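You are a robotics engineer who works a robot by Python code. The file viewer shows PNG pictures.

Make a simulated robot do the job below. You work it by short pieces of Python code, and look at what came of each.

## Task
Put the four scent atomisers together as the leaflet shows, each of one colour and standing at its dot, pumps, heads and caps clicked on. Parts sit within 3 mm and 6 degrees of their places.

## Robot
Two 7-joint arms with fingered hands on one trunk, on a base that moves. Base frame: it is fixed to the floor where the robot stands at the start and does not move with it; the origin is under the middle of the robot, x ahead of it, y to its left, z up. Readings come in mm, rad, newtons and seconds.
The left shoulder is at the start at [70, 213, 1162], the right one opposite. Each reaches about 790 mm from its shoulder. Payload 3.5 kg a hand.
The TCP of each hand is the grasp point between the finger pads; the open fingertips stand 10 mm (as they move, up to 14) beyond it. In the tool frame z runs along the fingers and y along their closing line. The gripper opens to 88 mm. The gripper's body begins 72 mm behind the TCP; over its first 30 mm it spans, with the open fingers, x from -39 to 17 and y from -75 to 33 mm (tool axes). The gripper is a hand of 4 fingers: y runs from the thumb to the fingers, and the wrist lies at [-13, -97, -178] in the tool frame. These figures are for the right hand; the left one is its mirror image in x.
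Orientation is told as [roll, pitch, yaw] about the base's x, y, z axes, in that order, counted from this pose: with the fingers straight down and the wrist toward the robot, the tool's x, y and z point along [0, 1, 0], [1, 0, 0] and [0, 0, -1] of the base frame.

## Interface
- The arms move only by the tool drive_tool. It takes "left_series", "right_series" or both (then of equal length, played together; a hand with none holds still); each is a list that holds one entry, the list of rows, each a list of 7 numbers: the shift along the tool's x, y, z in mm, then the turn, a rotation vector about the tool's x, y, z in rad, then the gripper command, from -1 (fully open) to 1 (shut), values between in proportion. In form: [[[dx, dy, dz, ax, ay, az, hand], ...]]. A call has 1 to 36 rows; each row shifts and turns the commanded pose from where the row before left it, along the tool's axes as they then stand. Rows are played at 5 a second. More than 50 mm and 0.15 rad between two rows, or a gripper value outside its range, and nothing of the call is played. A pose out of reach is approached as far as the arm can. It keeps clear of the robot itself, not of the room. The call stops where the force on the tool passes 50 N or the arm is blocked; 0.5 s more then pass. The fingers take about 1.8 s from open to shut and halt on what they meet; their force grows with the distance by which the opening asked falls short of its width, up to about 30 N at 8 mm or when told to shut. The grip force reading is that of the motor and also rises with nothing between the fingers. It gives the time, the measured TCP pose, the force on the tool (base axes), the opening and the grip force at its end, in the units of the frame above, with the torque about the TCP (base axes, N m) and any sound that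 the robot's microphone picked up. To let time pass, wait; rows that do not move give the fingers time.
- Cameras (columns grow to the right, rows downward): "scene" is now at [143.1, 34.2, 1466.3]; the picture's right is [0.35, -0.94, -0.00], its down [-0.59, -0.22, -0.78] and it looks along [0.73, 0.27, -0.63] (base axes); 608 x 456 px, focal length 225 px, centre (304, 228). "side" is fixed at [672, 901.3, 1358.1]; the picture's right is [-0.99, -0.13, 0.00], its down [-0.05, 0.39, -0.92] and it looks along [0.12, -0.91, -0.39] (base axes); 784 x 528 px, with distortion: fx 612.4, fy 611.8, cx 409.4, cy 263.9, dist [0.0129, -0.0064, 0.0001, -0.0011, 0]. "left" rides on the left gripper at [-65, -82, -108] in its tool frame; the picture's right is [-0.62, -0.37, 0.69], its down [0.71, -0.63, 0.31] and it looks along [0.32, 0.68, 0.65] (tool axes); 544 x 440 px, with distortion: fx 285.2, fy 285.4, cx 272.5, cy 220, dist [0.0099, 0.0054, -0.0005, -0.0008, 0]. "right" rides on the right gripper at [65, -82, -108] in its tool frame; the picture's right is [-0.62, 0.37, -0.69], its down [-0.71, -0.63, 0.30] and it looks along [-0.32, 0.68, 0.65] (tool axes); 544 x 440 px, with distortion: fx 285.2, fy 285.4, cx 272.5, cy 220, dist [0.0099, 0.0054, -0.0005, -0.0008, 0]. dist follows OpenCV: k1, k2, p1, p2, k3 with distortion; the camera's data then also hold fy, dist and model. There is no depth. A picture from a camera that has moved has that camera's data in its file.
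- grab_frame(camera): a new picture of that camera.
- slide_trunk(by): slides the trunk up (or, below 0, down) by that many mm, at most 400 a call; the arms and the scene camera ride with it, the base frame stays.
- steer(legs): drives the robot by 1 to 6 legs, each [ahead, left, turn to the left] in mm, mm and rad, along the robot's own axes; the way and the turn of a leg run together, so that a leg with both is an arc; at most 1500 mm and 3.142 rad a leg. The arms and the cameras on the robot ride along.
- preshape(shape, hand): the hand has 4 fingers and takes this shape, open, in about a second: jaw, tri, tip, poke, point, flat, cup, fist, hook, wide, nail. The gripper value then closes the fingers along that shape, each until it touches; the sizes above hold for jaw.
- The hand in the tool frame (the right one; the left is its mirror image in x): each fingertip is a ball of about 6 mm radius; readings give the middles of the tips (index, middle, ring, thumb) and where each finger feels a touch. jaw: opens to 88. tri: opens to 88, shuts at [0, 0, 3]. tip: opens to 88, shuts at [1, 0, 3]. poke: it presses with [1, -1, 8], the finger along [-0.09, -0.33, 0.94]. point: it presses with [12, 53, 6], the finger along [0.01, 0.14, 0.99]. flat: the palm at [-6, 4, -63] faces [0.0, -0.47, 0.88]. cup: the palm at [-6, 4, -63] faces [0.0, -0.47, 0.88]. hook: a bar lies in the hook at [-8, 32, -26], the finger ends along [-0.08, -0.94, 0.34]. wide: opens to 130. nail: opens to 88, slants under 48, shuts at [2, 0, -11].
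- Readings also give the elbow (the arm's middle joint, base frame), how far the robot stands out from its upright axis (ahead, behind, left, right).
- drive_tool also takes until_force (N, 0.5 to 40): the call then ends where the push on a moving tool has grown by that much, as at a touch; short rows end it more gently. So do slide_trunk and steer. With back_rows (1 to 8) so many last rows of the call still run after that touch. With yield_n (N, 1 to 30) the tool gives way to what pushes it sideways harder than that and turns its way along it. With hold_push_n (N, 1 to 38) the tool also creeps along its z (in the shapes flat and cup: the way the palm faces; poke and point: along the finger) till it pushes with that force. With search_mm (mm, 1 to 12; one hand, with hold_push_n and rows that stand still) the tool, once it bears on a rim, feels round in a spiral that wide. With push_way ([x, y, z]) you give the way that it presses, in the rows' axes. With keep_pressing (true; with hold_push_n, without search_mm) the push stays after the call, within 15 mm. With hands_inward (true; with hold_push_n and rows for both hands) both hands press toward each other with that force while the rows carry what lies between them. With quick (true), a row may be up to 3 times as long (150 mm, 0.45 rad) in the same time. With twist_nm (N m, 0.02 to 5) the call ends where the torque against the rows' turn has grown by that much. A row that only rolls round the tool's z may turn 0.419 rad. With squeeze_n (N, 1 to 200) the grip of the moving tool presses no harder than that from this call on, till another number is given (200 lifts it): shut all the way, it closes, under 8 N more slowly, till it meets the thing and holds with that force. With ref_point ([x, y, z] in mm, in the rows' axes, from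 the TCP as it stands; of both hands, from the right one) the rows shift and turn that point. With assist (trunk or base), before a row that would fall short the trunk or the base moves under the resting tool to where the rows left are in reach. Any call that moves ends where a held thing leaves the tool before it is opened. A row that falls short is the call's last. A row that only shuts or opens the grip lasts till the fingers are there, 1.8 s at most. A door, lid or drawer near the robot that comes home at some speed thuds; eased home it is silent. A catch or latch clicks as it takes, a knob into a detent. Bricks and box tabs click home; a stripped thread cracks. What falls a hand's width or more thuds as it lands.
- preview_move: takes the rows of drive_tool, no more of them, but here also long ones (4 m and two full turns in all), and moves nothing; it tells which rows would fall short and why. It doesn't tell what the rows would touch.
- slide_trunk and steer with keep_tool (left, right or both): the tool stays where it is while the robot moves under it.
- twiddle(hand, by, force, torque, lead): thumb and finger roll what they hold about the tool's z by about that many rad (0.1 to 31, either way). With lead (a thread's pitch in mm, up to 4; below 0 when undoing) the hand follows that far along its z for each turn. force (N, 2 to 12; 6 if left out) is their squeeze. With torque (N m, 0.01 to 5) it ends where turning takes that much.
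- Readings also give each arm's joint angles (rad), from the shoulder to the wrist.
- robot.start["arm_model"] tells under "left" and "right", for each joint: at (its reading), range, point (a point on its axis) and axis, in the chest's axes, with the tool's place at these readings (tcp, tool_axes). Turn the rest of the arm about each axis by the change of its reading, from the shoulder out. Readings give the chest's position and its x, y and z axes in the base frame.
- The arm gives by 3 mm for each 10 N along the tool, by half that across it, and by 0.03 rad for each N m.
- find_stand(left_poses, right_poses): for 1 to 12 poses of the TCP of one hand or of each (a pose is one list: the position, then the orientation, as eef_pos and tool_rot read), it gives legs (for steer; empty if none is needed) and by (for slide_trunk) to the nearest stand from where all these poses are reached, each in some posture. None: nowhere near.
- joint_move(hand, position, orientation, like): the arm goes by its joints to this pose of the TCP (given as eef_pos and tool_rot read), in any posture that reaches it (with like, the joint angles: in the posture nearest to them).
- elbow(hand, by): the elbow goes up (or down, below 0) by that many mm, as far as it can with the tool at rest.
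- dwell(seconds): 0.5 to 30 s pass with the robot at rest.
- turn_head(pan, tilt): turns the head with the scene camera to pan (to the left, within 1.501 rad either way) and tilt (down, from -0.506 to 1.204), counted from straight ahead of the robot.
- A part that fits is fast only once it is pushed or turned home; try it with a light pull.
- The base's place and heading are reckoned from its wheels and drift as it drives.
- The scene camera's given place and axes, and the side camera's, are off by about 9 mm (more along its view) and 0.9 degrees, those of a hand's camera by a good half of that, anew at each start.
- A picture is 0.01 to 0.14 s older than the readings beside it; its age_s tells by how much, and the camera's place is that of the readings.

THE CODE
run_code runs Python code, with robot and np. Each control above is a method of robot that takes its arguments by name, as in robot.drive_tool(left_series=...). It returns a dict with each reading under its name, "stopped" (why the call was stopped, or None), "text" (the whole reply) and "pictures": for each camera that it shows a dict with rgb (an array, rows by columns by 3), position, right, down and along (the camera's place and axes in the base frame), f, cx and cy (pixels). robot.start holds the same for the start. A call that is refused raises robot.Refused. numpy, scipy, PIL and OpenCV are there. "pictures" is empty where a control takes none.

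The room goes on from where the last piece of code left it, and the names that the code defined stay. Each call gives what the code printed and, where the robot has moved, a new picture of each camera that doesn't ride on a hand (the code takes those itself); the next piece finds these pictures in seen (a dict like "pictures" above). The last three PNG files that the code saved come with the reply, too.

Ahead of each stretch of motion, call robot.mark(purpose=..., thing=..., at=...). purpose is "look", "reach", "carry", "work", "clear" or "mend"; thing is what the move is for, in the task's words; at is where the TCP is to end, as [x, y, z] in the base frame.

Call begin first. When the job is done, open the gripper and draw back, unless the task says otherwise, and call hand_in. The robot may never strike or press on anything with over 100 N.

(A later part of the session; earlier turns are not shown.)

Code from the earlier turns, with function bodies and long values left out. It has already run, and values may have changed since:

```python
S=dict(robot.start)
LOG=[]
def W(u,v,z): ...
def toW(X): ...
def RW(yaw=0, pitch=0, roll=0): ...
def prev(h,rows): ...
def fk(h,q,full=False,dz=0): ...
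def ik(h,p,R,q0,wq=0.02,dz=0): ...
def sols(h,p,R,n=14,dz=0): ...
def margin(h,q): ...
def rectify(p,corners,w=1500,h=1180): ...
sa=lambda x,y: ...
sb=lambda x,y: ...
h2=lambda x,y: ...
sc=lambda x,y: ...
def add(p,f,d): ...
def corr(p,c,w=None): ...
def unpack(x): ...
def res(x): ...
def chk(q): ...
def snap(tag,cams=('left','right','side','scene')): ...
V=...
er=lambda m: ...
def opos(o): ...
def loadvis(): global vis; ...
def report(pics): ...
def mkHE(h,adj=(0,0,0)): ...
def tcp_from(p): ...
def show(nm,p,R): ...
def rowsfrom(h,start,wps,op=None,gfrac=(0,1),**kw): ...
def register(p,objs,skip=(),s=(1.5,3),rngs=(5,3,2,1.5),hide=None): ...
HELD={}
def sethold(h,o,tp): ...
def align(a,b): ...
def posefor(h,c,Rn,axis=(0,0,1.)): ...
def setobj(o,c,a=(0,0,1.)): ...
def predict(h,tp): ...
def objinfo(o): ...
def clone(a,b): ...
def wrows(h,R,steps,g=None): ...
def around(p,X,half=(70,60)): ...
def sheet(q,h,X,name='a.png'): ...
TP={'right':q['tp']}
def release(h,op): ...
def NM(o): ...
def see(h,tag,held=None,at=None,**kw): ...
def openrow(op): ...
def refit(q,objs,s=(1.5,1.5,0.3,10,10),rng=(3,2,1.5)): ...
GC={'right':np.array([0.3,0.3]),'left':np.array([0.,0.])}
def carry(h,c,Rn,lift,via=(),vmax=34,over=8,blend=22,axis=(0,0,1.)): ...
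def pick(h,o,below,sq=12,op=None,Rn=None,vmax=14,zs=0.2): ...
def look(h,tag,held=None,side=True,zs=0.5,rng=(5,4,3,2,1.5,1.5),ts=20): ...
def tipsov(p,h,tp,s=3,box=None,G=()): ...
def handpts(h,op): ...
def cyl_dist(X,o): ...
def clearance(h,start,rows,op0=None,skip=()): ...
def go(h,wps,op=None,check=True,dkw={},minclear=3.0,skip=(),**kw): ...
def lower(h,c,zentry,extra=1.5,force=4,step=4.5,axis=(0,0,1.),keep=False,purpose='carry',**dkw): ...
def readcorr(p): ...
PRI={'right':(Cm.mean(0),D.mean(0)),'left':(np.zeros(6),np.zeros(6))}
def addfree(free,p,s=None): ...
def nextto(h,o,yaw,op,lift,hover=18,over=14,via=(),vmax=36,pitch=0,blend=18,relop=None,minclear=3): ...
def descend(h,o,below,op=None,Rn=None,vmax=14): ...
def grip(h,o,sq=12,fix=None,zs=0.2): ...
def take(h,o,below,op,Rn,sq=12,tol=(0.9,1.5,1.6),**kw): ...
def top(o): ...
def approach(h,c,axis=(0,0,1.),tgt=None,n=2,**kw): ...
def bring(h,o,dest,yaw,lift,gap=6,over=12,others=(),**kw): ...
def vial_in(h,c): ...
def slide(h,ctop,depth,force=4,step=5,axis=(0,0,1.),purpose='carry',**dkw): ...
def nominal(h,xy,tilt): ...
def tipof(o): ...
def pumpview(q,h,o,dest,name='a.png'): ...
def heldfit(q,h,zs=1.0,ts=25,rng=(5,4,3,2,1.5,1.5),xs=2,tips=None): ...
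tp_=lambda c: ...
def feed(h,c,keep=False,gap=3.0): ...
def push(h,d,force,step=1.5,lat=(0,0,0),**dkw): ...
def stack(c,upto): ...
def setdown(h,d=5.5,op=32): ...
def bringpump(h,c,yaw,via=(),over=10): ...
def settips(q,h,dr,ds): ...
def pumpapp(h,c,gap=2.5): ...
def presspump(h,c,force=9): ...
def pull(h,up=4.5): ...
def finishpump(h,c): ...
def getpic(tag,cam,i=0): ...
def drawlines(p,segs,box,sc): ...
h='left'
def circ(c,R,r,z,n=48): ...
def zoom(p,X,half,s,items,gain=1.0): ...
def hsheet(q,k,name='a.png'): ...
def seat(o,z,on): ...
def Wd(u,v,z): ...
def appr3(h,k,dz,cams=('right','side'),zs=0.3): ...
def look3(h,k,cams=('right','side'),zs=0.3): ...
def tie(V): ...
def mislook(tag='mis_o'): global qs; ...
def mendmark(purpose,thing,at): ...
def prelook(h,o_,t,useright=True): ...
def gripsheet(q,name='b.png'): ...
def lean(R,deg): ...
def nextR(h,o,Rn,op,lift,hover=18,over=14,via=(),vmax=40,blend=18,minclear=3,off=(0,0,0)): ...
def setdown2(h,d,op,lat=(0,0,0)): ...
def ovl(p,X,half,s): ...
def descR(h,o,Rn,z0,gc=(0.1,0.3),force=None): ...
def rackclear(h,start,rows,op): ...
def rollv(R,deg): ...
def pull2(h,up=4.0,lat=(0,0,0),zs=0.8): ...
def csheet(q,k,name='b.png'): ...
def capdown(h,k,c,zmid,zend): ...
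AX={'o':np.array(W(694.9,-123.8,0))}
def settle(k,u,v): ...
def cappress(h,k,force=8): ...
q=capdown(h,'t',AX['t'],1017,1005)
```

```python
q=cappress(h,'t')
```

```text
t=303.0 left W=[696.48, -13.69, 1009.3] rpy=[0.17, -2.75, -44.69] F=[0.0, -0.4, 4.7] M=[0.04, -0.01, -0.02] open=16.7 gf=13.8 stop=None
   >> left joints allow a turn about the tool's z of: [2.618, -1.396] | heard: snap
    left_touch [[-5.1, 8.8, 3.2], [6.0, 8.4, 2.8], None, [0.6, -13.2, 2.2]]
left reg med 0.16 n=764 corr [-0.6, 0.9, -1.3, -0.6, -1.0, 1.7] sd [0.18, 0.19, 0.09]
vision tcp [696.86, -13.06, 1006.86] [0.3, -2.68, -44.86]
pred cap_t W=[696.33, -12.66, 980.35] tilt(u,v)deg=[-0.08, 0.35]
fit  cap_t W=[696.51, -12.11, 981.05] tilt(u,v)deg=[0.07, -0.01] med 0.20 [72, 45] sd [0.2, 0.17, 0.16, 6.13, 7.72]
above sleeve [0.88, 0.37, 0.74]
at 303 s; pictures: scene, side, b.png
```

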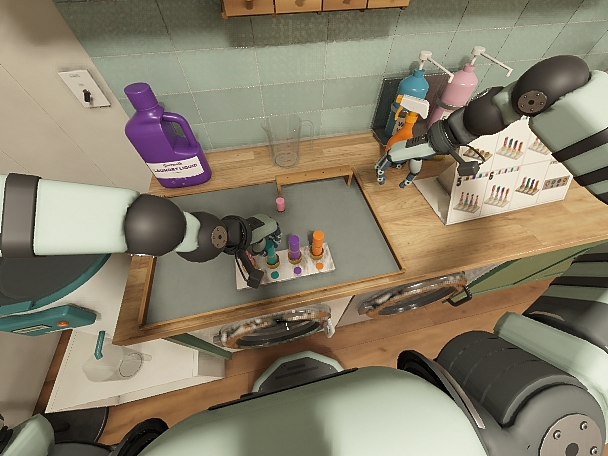

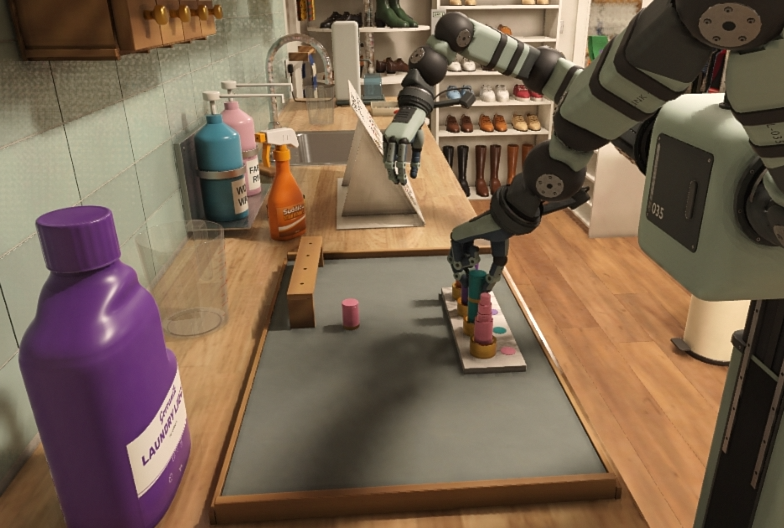

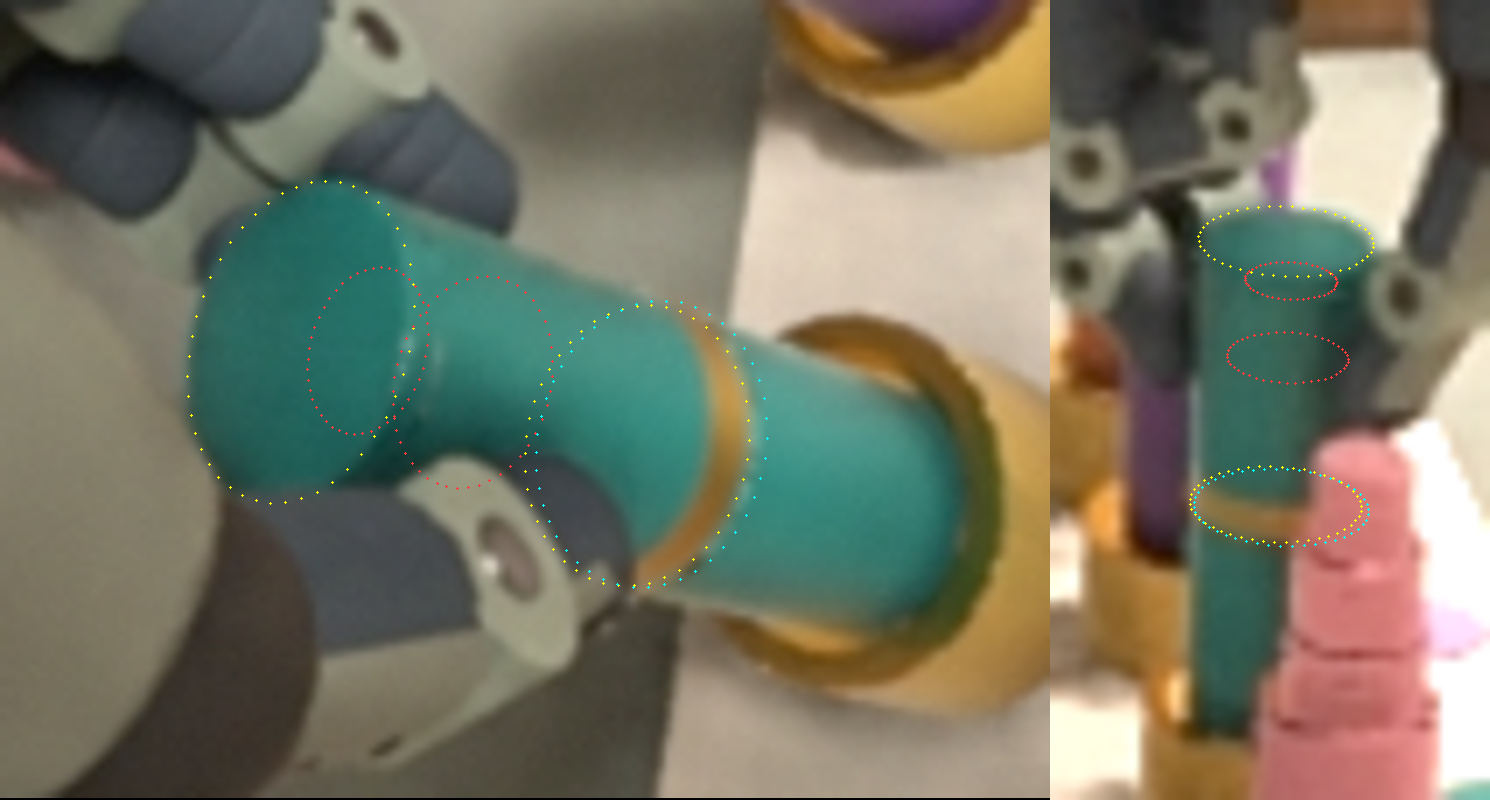

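```python
sethold(h,'cap_t',TP[h]);HELD[h]['c'][2]+=0.6
q=pull2(h,4.5,Wd(-0.3,-0.7,0));csheet(q,'t','c.png')
```

```text
held cap_t origin in tool [0.29, -2.13, 25.74] tilt deg [0.34, 2.74]
t=303.9 left W=[695.91, -12.12, 1012.5] rpy=[0.17, -2.69, -44.69] F=[0.8, -0.1, -1.1] M=[-0.05, -0.01, 0.03] open=15.8 gf=14.1 stop=None
   >> left joints allow a turn about the tool's z of: [2.618, -1.396]
    left_touch [[-4.2, 9.1, 2.9], [5.2, 9.9, 3.1], None, [0.0, -12.3, 2.0]]
left reg med 0.14 n=754 corr [-0.3, 2.1, 0.1, -0.3, 0.3, 2.2] sd [0.18, 0.19, 0.09]
vision tcp [696.36, -12.14, 1011.33] [0.28, -2.54, -44.88]
pred cap_t W=[695.98, -11.17, 984.93] tilt(u,v)deg=[0.18, -0.09]
fit  cap_t W=[695.96, -11.12, 984.97] tilt(u,v)deg=[0.33, 0.39] med 0.16 [71, 44] sd [0.2, 0.17, 0.16, 6.24, 7.76]
at 304 s; pictures: scene, side, b.png, c.png
```

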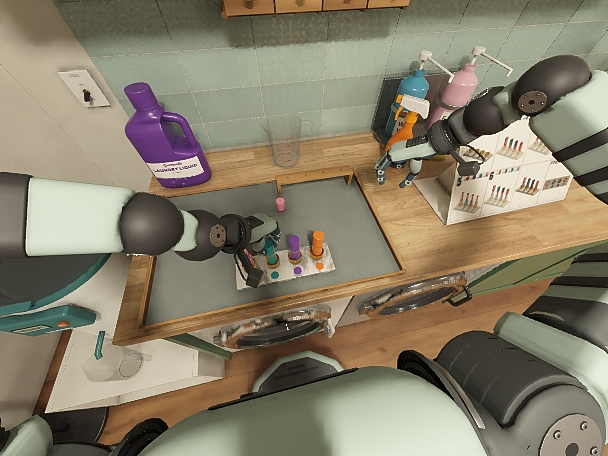

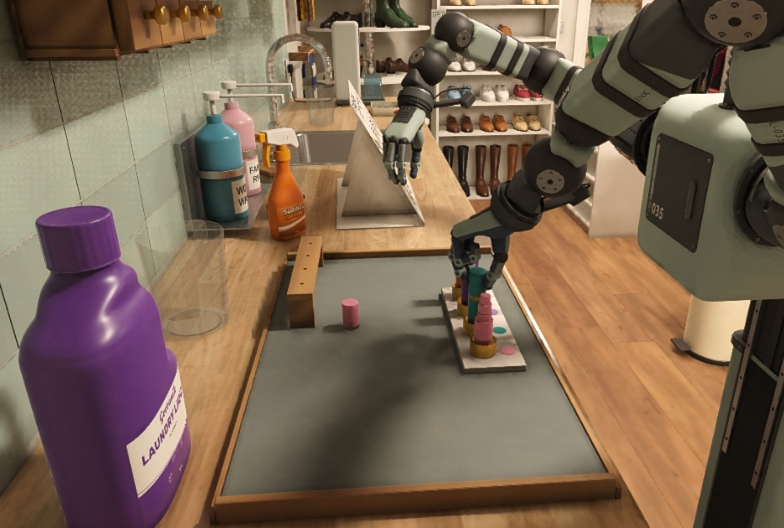

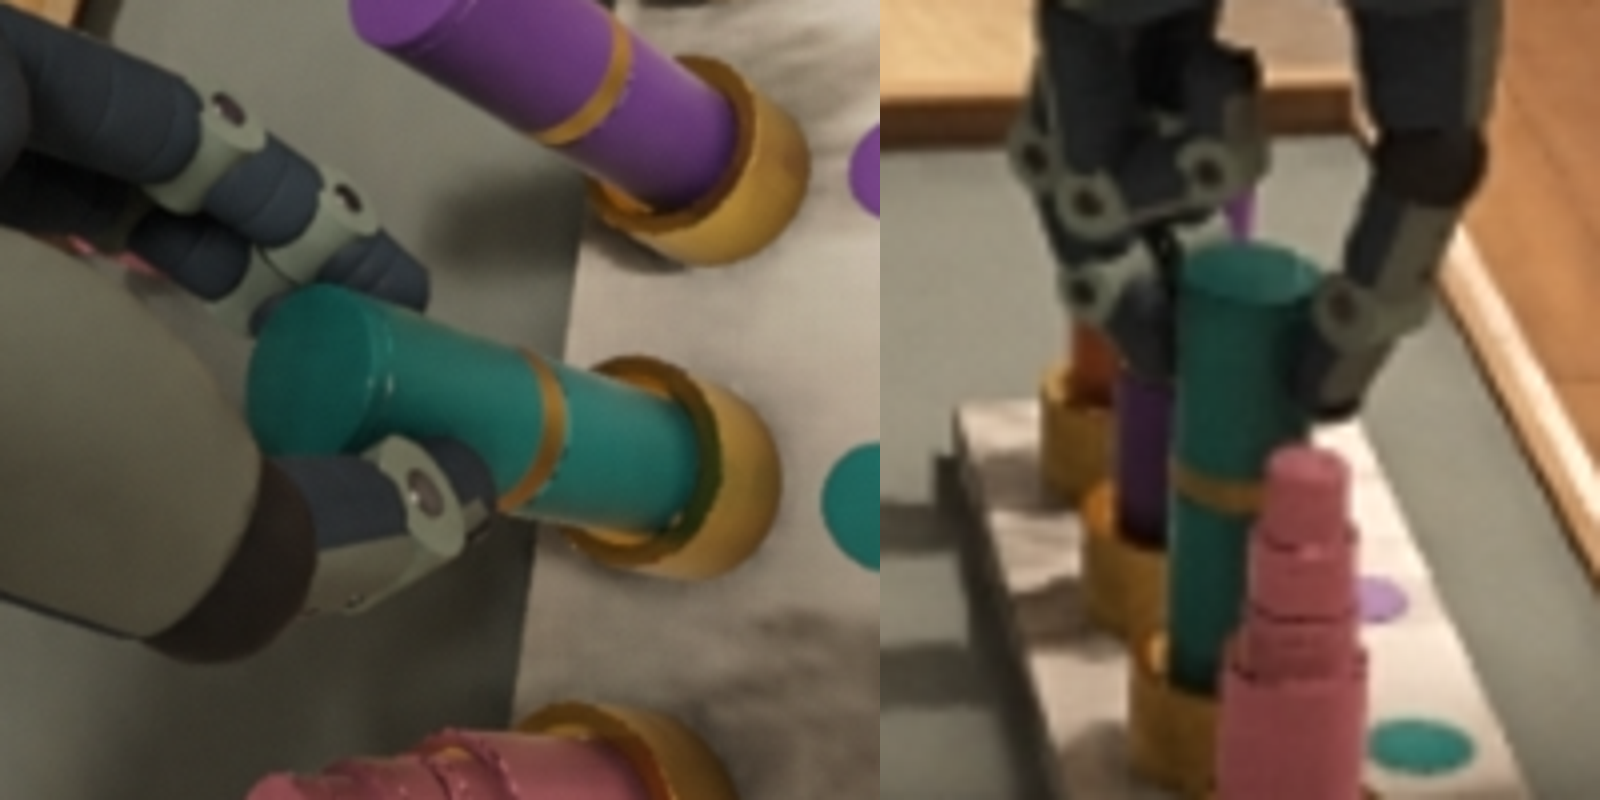

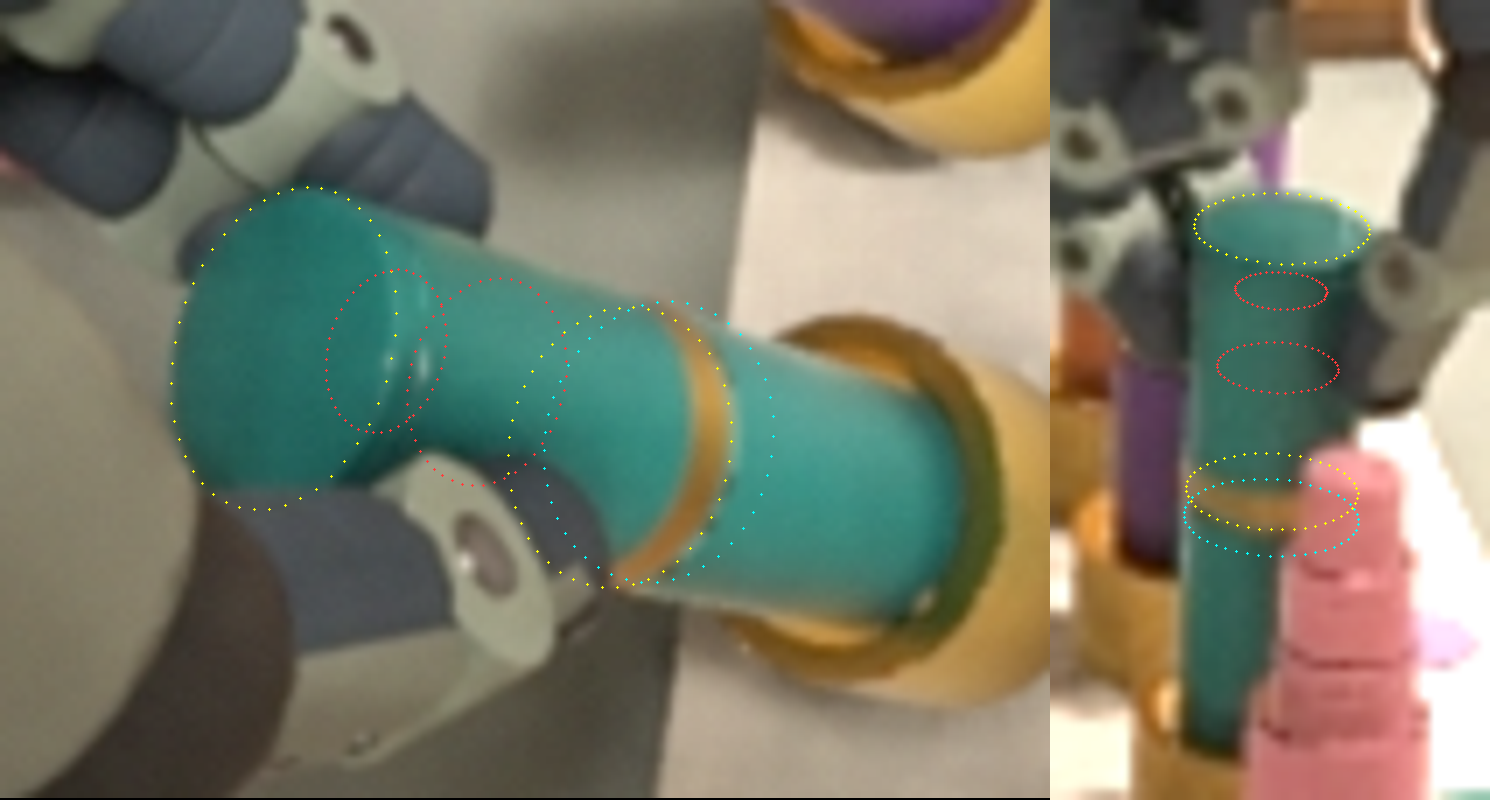

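```python
t=top('cap_p')-[0,0,11];print([(y,rackclear(h,(t,RW(y)),[[0]*7],38)) for y in(-45,-55,-65)])
assert rackclear(h,(t,RW(-52)),[[0]*7],38)>8
setdown2(h,5.5,36,Wd(0.2,-1.2,0));settle('t',696.2,-12.9)
q=nextR(h,'cap_p',RW(-52),38,lift=48,hover=17,over=22,via=[(W(790,-35,1050),None)],vmax=44,blend=20)
refit(q,['cap_p'],s=(1.5,1.5,0.05,0.5,0.5));sheet(q,h,opos('cap_p')+[0,0,30]);print(S['left_fingertips'])
```

```text
[(-45, 10.8), (-55, 10.8), (-65, 12.2)]
t=304.8 left W=[694.97, -14.47, 1010.6] rpy=[0.17, -2.75, -44.69] F=[-0.5, -0.9, 1.5] M=[0.01, -0.01, 0.0] open=15.8 gf=13.6 stop=None
   >> left joints allow a turn about the tool's z of: [2.618, -1.222]
    left_touch [[-4.7, 9.5, 2.8], [6.1, 9.7, 2.6], None, [0.0, -12.3, 2.3]]
t=306.3 left W=[695.8, -15.79, 1008.9] rpy=[0.17, -2.69, -44.69] F=[-0.7, -0.7, -0.4] M=[0.01, 0.0, 0.04] open=36.0 gf=0.1 stop=None
   >> left joints allow a turn about the tool's z of: [2.618, -1.222]
clear [(5.1, 'cap_t', 1), (9.1, 'pump_t', 1), (10.6, 'head_t', 1), (12.8, 'cap_p', 9)]
t=308.5 left W=[869.13, -64.96, 979.4] rpy=[0.0, -0.23, -51.97] F=[-0.2, -0.5, -0.2] M=[-0.01, 0.0, 0.02] open=37.2 gf=0.0 stop=None
   >> left joints allow a turn about the tool's z of: [1.222, -1.222]
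left reg med 0.09 n=82 corr [-0.4, 2.7, 1.2, 0.5, -0.6, -1.2] sd [0.63, 0.59, 0.59]
vision tcp [870.63, -62.61, 975.79] [0.02, -0.13, -51.89]
target     [870.06, -61.03, 977.28] [0.0, 0.0, -52.0]
refit cap_p W=[870.05, -61.15, 920.94] tilt(u,v)deg=[-0.0, -0.0] [82, 55]
[[-7.4, 25.0, 3.1], [7.0, 25.3, 4.2], [21.3, -5.6, -47.0], [0.3, -24.5, 2.1]]
at 309 s; pictures: scene, side, a.png
```

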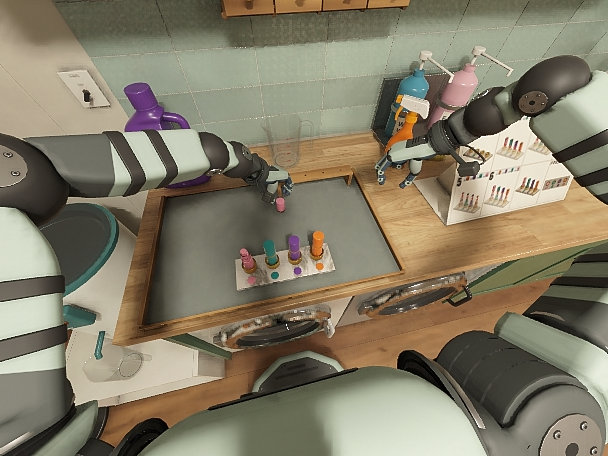

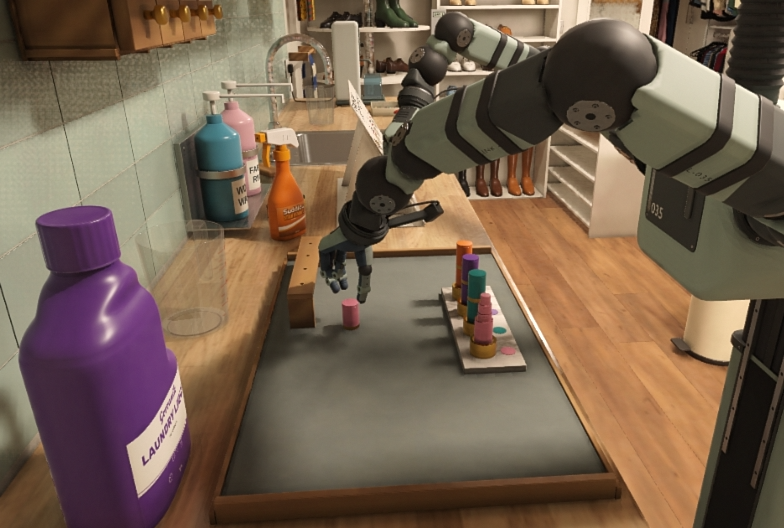

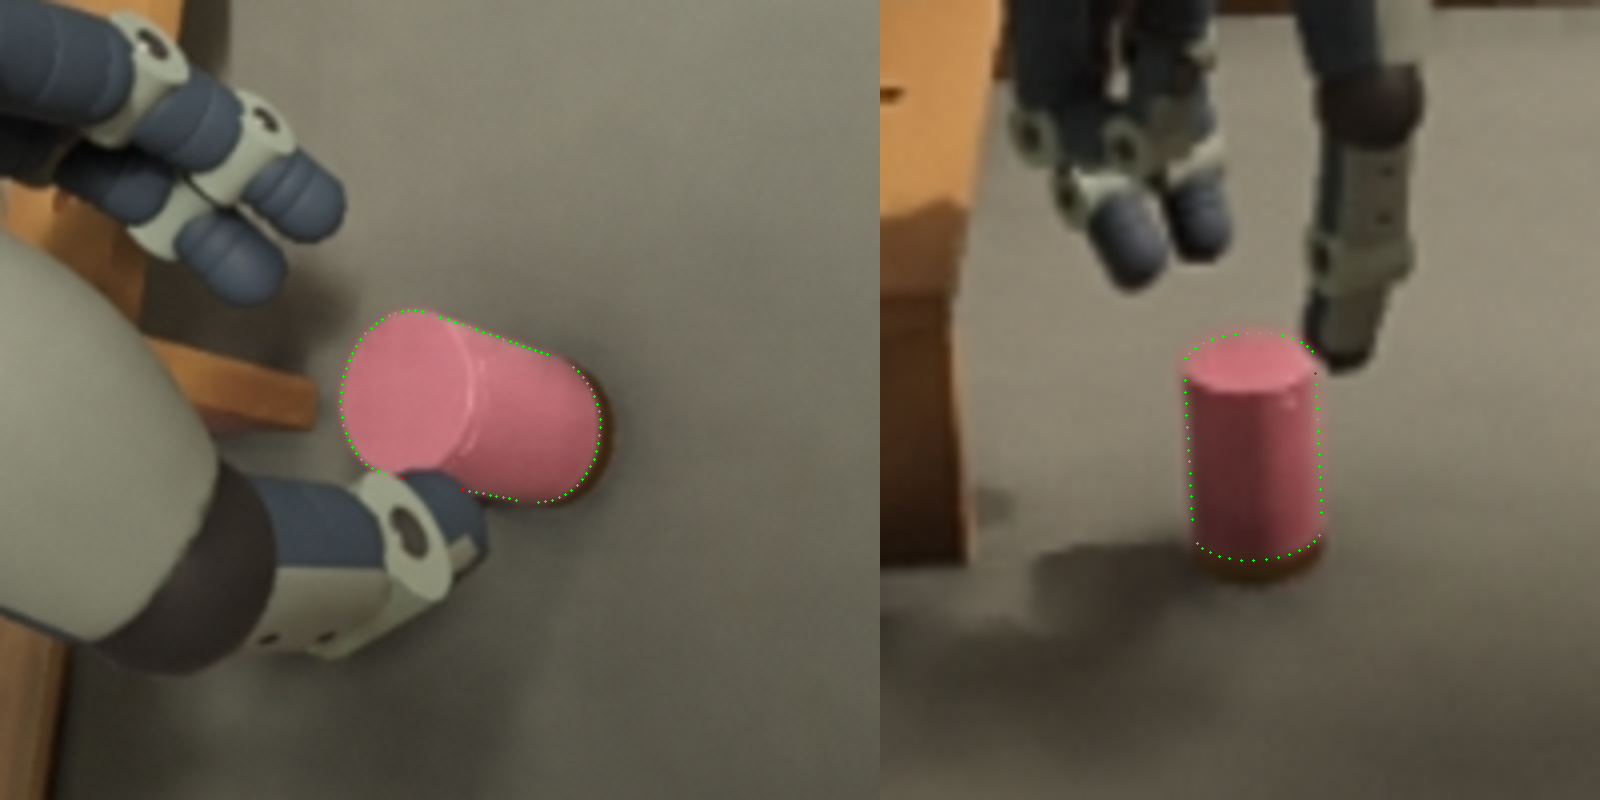

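```python
ps=[p for p in LOG if p['cam']=='left' and p['tag'].startswith(('app_','hov_cap','hov_head')) and (p['id'],0) in V][-24:]
cc=np.array([[V[(p['id'],i)] for i in range(6)] for p in ps]);rc=np.array([readcorr(p) for p in ps])
PRI['left']=(cc.mean(0),(cc-rc).mean(0));print(np.round(PRI['left'],2))
q=see(h,'hov_cap_p2')
q=take(h,'cap_p',11,None,RW(-52),sq=14,tol=(1.4,1.8,3.5))
```

```text
[[ 0.1  2.1 -0.6  1.1 -1.6  0.3]
 [ 0.8  1.9  1.7  0.8 -0.4  2.5]]
left reg med 0.08 n=82 corr [-0.2, 2.9, 1.2, 2.6, -1.5, 0.0] sd [0.63, 0.6, 0.59]
vision tcp [870.59, -62.7, 975.77] [0.06, -0.22, -52.0]
t=309.5 left W=[870.08, -62.1, 953.4] rpy=[-0.06, -0.23, -51.97] F=[0.5, -0.4, 0.0] M=[0.02, 0.0, -0.01] open=37.2 gf=0.2 stop=None
   >> left joints allow a turn about the tool's z of: [1.222, -1.396]
left reg med 0.09 n=89 corr [0.0, 2.5, 0.6, 2.0, -0.7, 0.6] sd [0.59, 0.54, 0.44]
vision tcp [871.03, -62.07, 950.08] [-0.05, -0.21, -52.04]
left to go (tool) [-0.3, -0.53, 0.8]
t=311.0 left W=[870.32, -61.95, 953.8] rpy=[0.0, -0.17, -51.8] F=[0.2, 0.3, 0.5] M=[0.03, -0.02, 0.03] open=17.6 gf=10.3 stop=None
   >> left joints allow a turn about the tool's z of: [1.222, -1.396]
    left_touch [[-5.6, 8.0, 3.6], [5.1, 9.9, 3.5], None, [0.3, -12.7, 2.8]]
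left reg med -1.00 n=0 corr [-0.3, 2.4, -0.5, 0.1, -1.6, 0.8] sd [2.0, 2.0, 2.0]
vision tcp [870.87, -61.38, 951.51] [0.06, -0.22, -51.94]
moved [-1.0, 1.67, 0.33] cap_p W=[869.05, -59.48, 921.28] tilt(u,v)deg=[1.81, -1.12] [[-6.7, 12.0, 3.3], [7.0, 12.8, 2.6], [21.1, -6.0, -48.3], [0.5, -17.3, 2.1]]
held cap_p origin in tool [-0.29, -2.73, 30.23] tilt deg [0.79, 2.21]
at 311 s; pictures: scene, side, b.png
```

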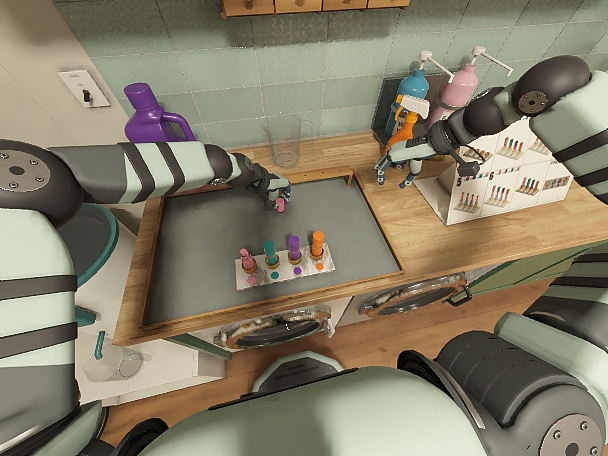

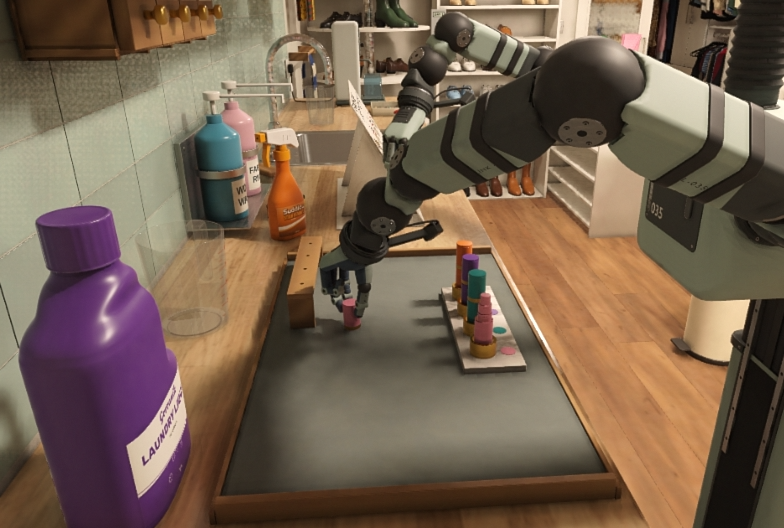

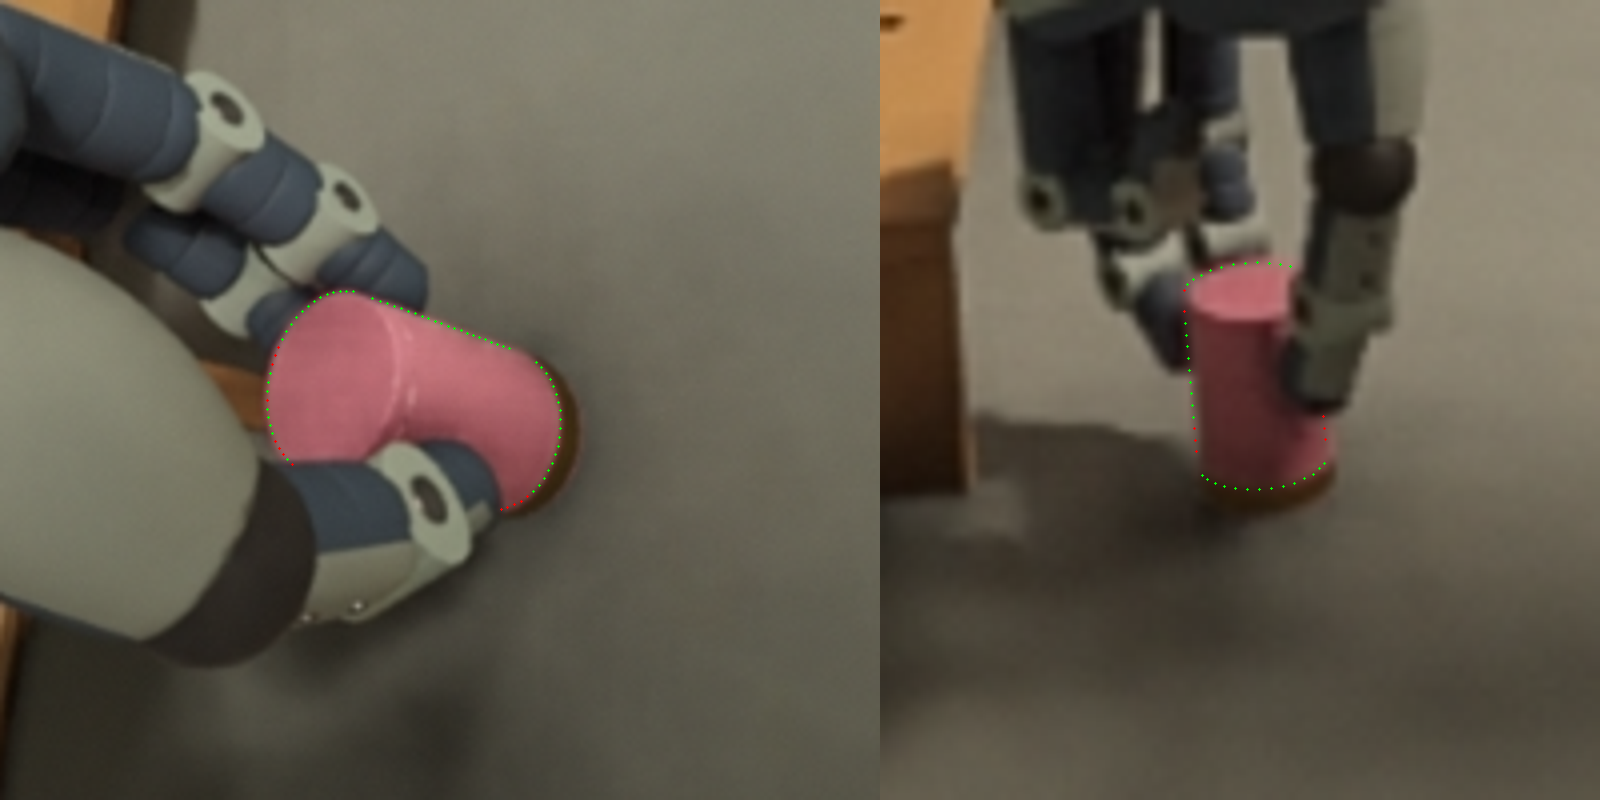

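```python
q=bring(h,'cap_p','head_p',-45,lift=72,gap=6,over=16,others=('pump_p','sleeve_p','cap_t','sleeve_t'),via=[(W(770,12,1066),None)])
csheet(q,'p')
```

```text
clear [(8.1, 'head_p', 10), (15.0, 'pump_p', 10), (22.6, 'vial_p', 10), (32.5, 'cap_t', 10)]
t=313.4 left W=[698.21, 40.77, 1052.3] rpy=[0.86, -1.66, -45.03] F=[-0.4, -0.5, -0.5] M=[-0.03, 0.01, 0.0] open=15.0 gf=14.4 stop=None
   >> left joints allow a turn about the tool's z of: [2.793, -2.094]
    left_touch [[-5.7, 8.8, 3.3], [6.7, 9.4, 2.9], None, [0.4, -11.6, 2.2]]
target     [697.92, 41.41, 1050.67] [0.79, -2.21, -45.02]
left reg med 0.18 n=692 corr [0.5, 2.2, -2.0, 3.9, -4.7, -1.7] sd [0.26, 0.26, 0.17]
vision tcp [697.49, 42.51, 1051.01] [0.89, -2.0, -45.18]
pred cap_p W=[696.44, 43.82, 1020.71] tilt(u,v)deg=[0.07, -0.22]
fit  cap_p W=[697.04, 42.98, 1020.74] tilt(u,v)deg=[0.54, 0.67] med 0.15 [69, 38] sd [0.27, 0.18, 0.18, 6.69, 11.44]
off target [0.14, 0.38, 0.38]
refit head_p W=[696.04, 42.36, 1003.0] tilt(u,v)deg=[-0.0, -0.0] [2, 5]
refit pump_p W=[696.43, 42.82, 991.5] tilt(u,v)deg=[-0.01, 0.0] [14, 12]
refit sleeve_p W=[696.89, 42.72, 931.01] tilt(u,v)deg=[0.0, -0.01] [20, 28]
refit cap_t W=[696.86, -13.62, 980.82] tilt(u,v)deg=[0.03, 0.01] [78, 19]
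refit sleeve_t W=[696.24, -12.85, 931.02] tilt(u,v)deg=[0.01, -0.01] [7, 12]
fit  cap_p W=[697.2, 42.68, 1021.1] tilt(u,v)deg=[0.93, 0.32] med 0.27 [69, 38] sd [0.25, 0.18, 0.21, 6.79, 12.32]
off [1.17, 0.32, 6.75]
at 313 s; pictures: scene, side, a.png, b.png
```

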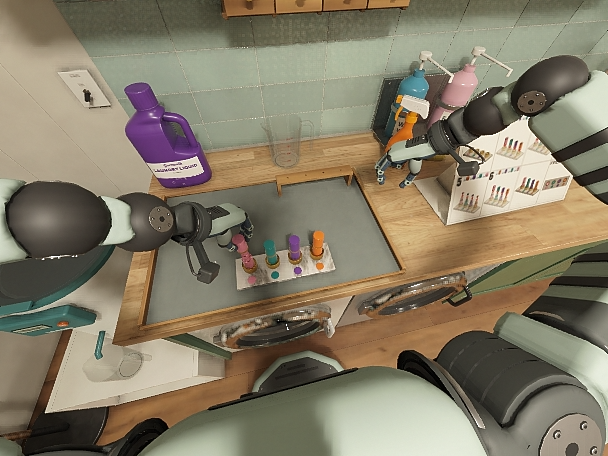

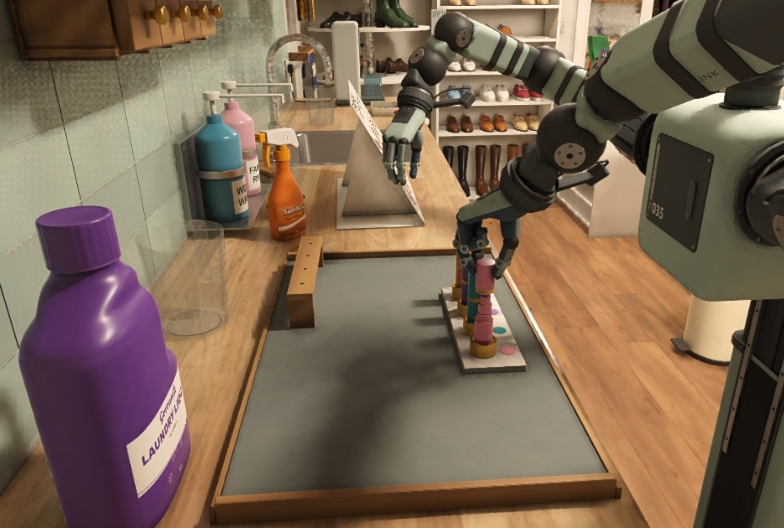

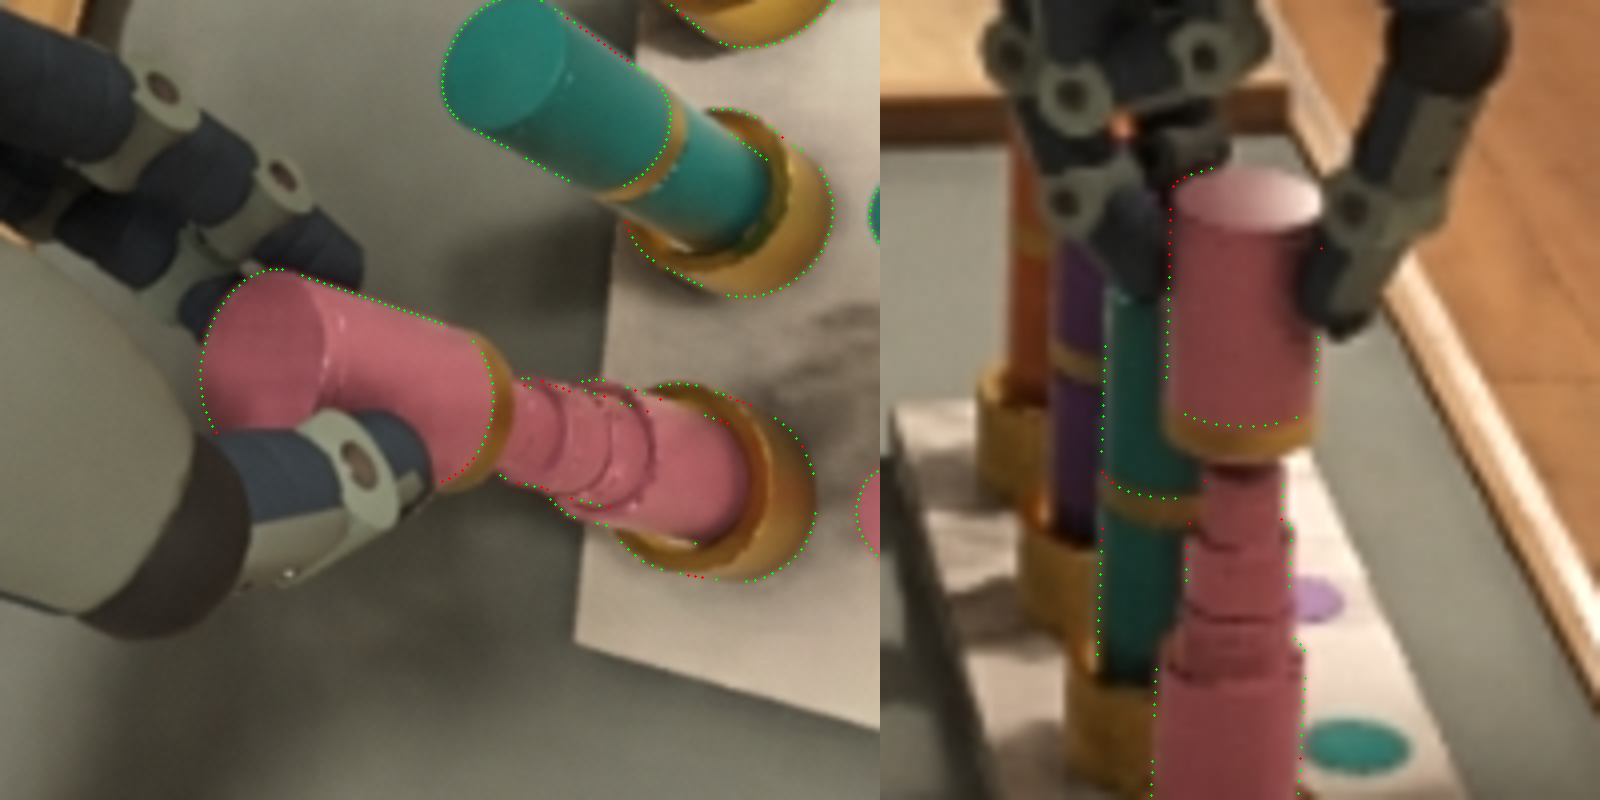

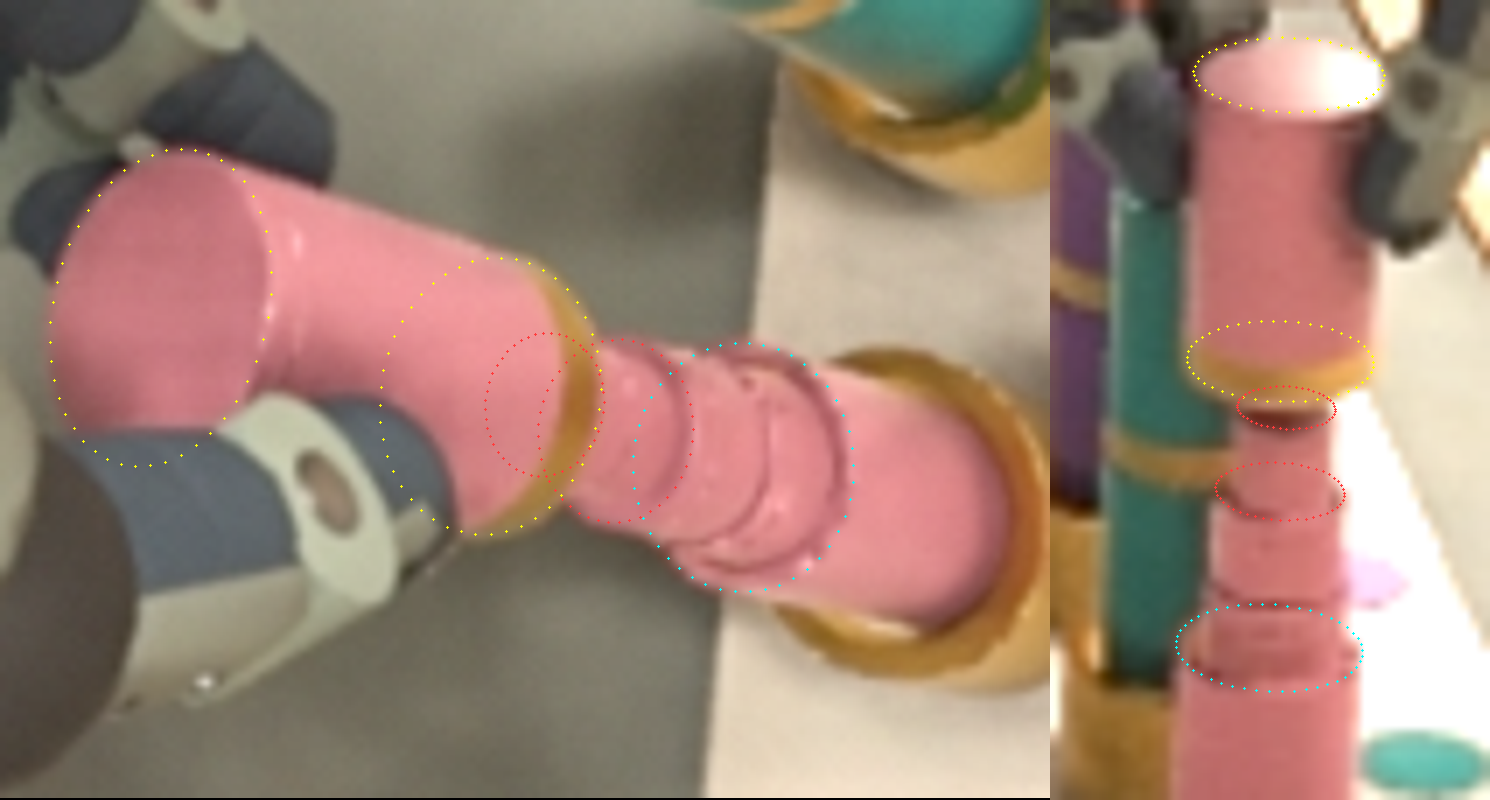

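```python
AX['p']=0.6*opos('pump_p')+0.4*opos('sleeve_p');print(np.round(toW(AX['p']),2))
q=capdown(h,'p',AX['p'],1016,1005)
```

```text
[696.6  42.8 967.3]
held cap_p origin in tool [-0.41, -1.69, 30.46] tilt deg [1.84, 2.14]
t=314.4 left W=[697.95, 39.6, 1036.7] rpy=[1.43, -2.52, -44.98] F=[-0.3, -0.8, 0.1] M=[0.0, 0.01, 0.01] open=14.3 gf=13.9 stop=None
   >> left joints allow a turn about the tool's z of: [2.793, -1.92]
    left_touch [[-5.7, 9.2, 3.4], [7.0, 9.4, 3.8], None, [1.1, -13.3, 2.6]]
left reg med 0.12 n=711 corr [0.3, 1.7, -1.3, 1.1, -2.1, 1.3] sd [0.22, 0.21, 0.15]
vision tcp [697.48, 41.15, 1035.74] [1.51, -2.5, -45.21]
pred cap_p W=[697.5, 41.69, 1005.23] tilt(u,v)deg=[-0.01, 0.49]
fit  cap_p W=[697.54, 42.18, 1005.29] tilt(u,v)deg=[0.04, 0.6] med 0.21 [65, 36] sd [0.22, 0.19, 0.18, 6.49, 8.39]
off axis [0.92, -0.6, 1005.29]
at 314 s; pictures: scene, side, b.png
```

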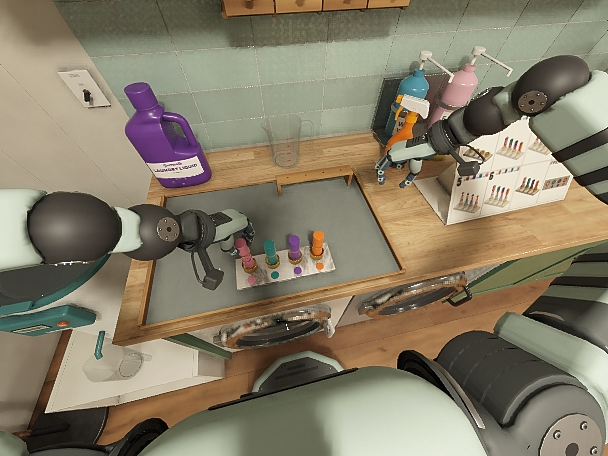

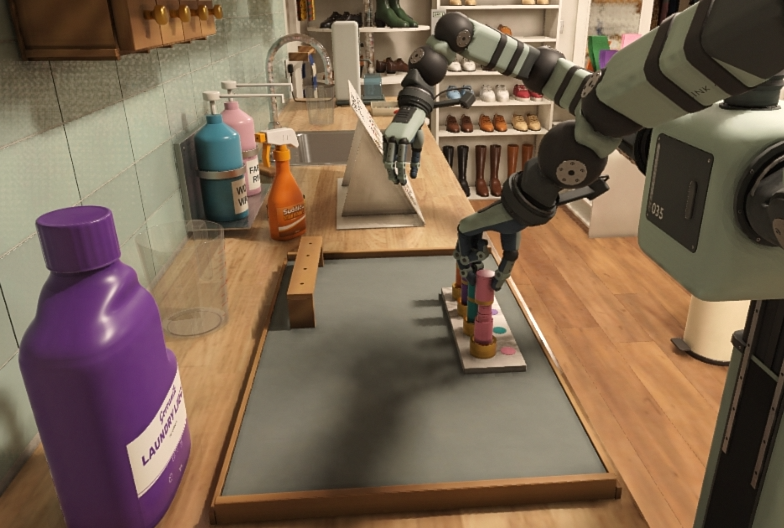

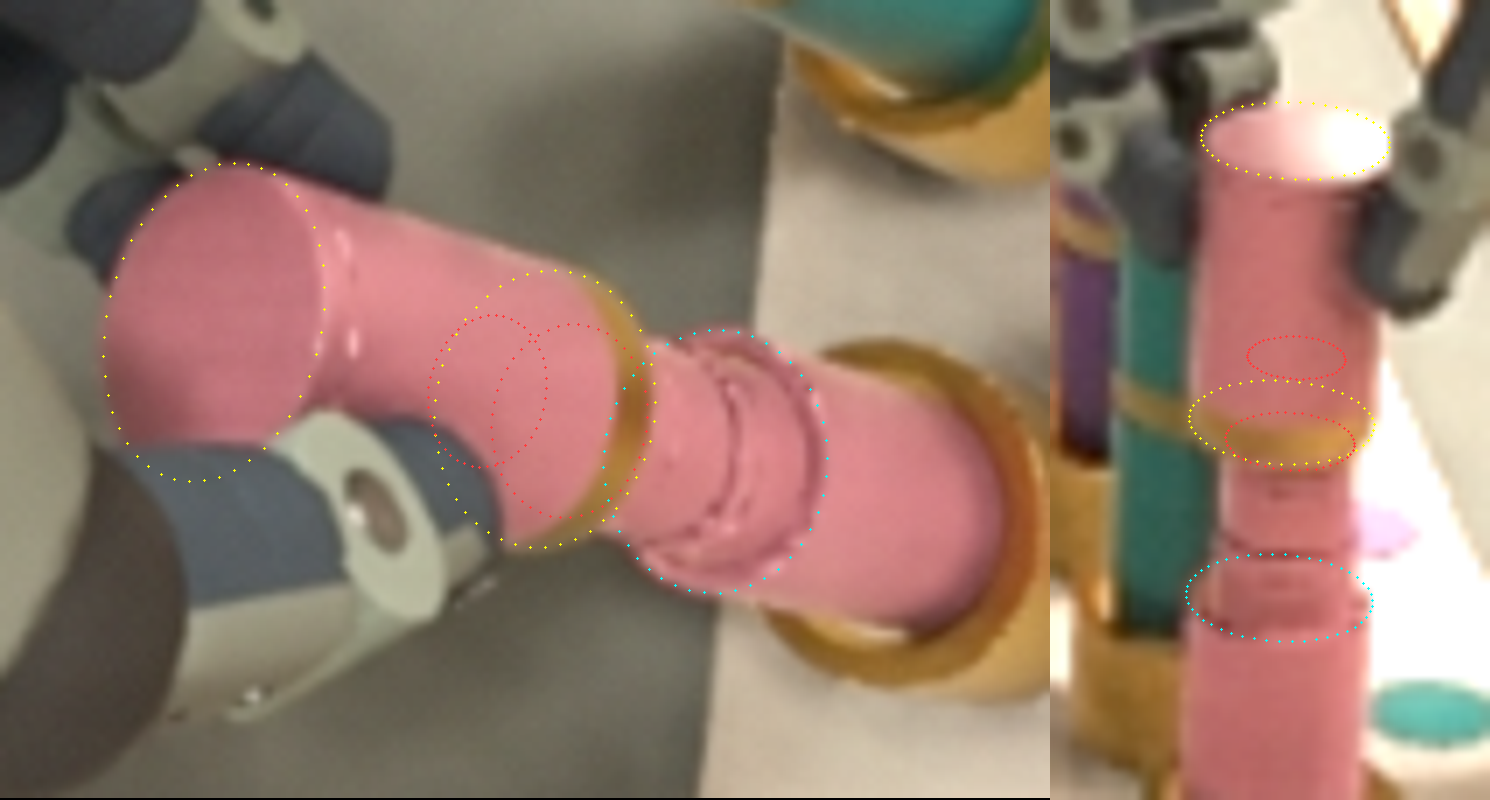

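```python
q=cappress(h,'p')
```

```text
t=316.9 left W=[694.72, 39.81, 1012.9] rpy=[1.55, -2.81, -45.03] F=[0.3, -0.7, 7.4] M=[0.03, 0.01, 0.0] open=14.4 gf=13.7 stop=None
   >> left joints allow a turn about the tool's z of: [2.618, -1.745] | heard: snap
    left_touch [[-6.8, 8.0, 3.2], [5.7, 8.4, 3.1], None, [1.5, -12.6, 2.7]]
left reg med 0.14 n=770 corr [0.8, 2.7, -0.0, 0.7, -1.7, 0.1] sd [0.2, 0.18, 0.12]
vision tcp [695.79, 41.46, 1010.8] [1.61, -2.74, -45.18]
pred cap_p W=[695.94, 41.94, 980.3] tilt(u,v)deg=[-0.25, 0.59]
fit  cap_p W=[695.99, 42.65, 981.12] tilt(u,v)deg=[-0.3, 0.26] med 0.20 [63, 38] sd [0.22, 0.18, 0.19, 6.34, 8.32]
above sleeve [-0.91, -0.06, 0.81]
at 317 s; pictures: scene, side, b.png
```

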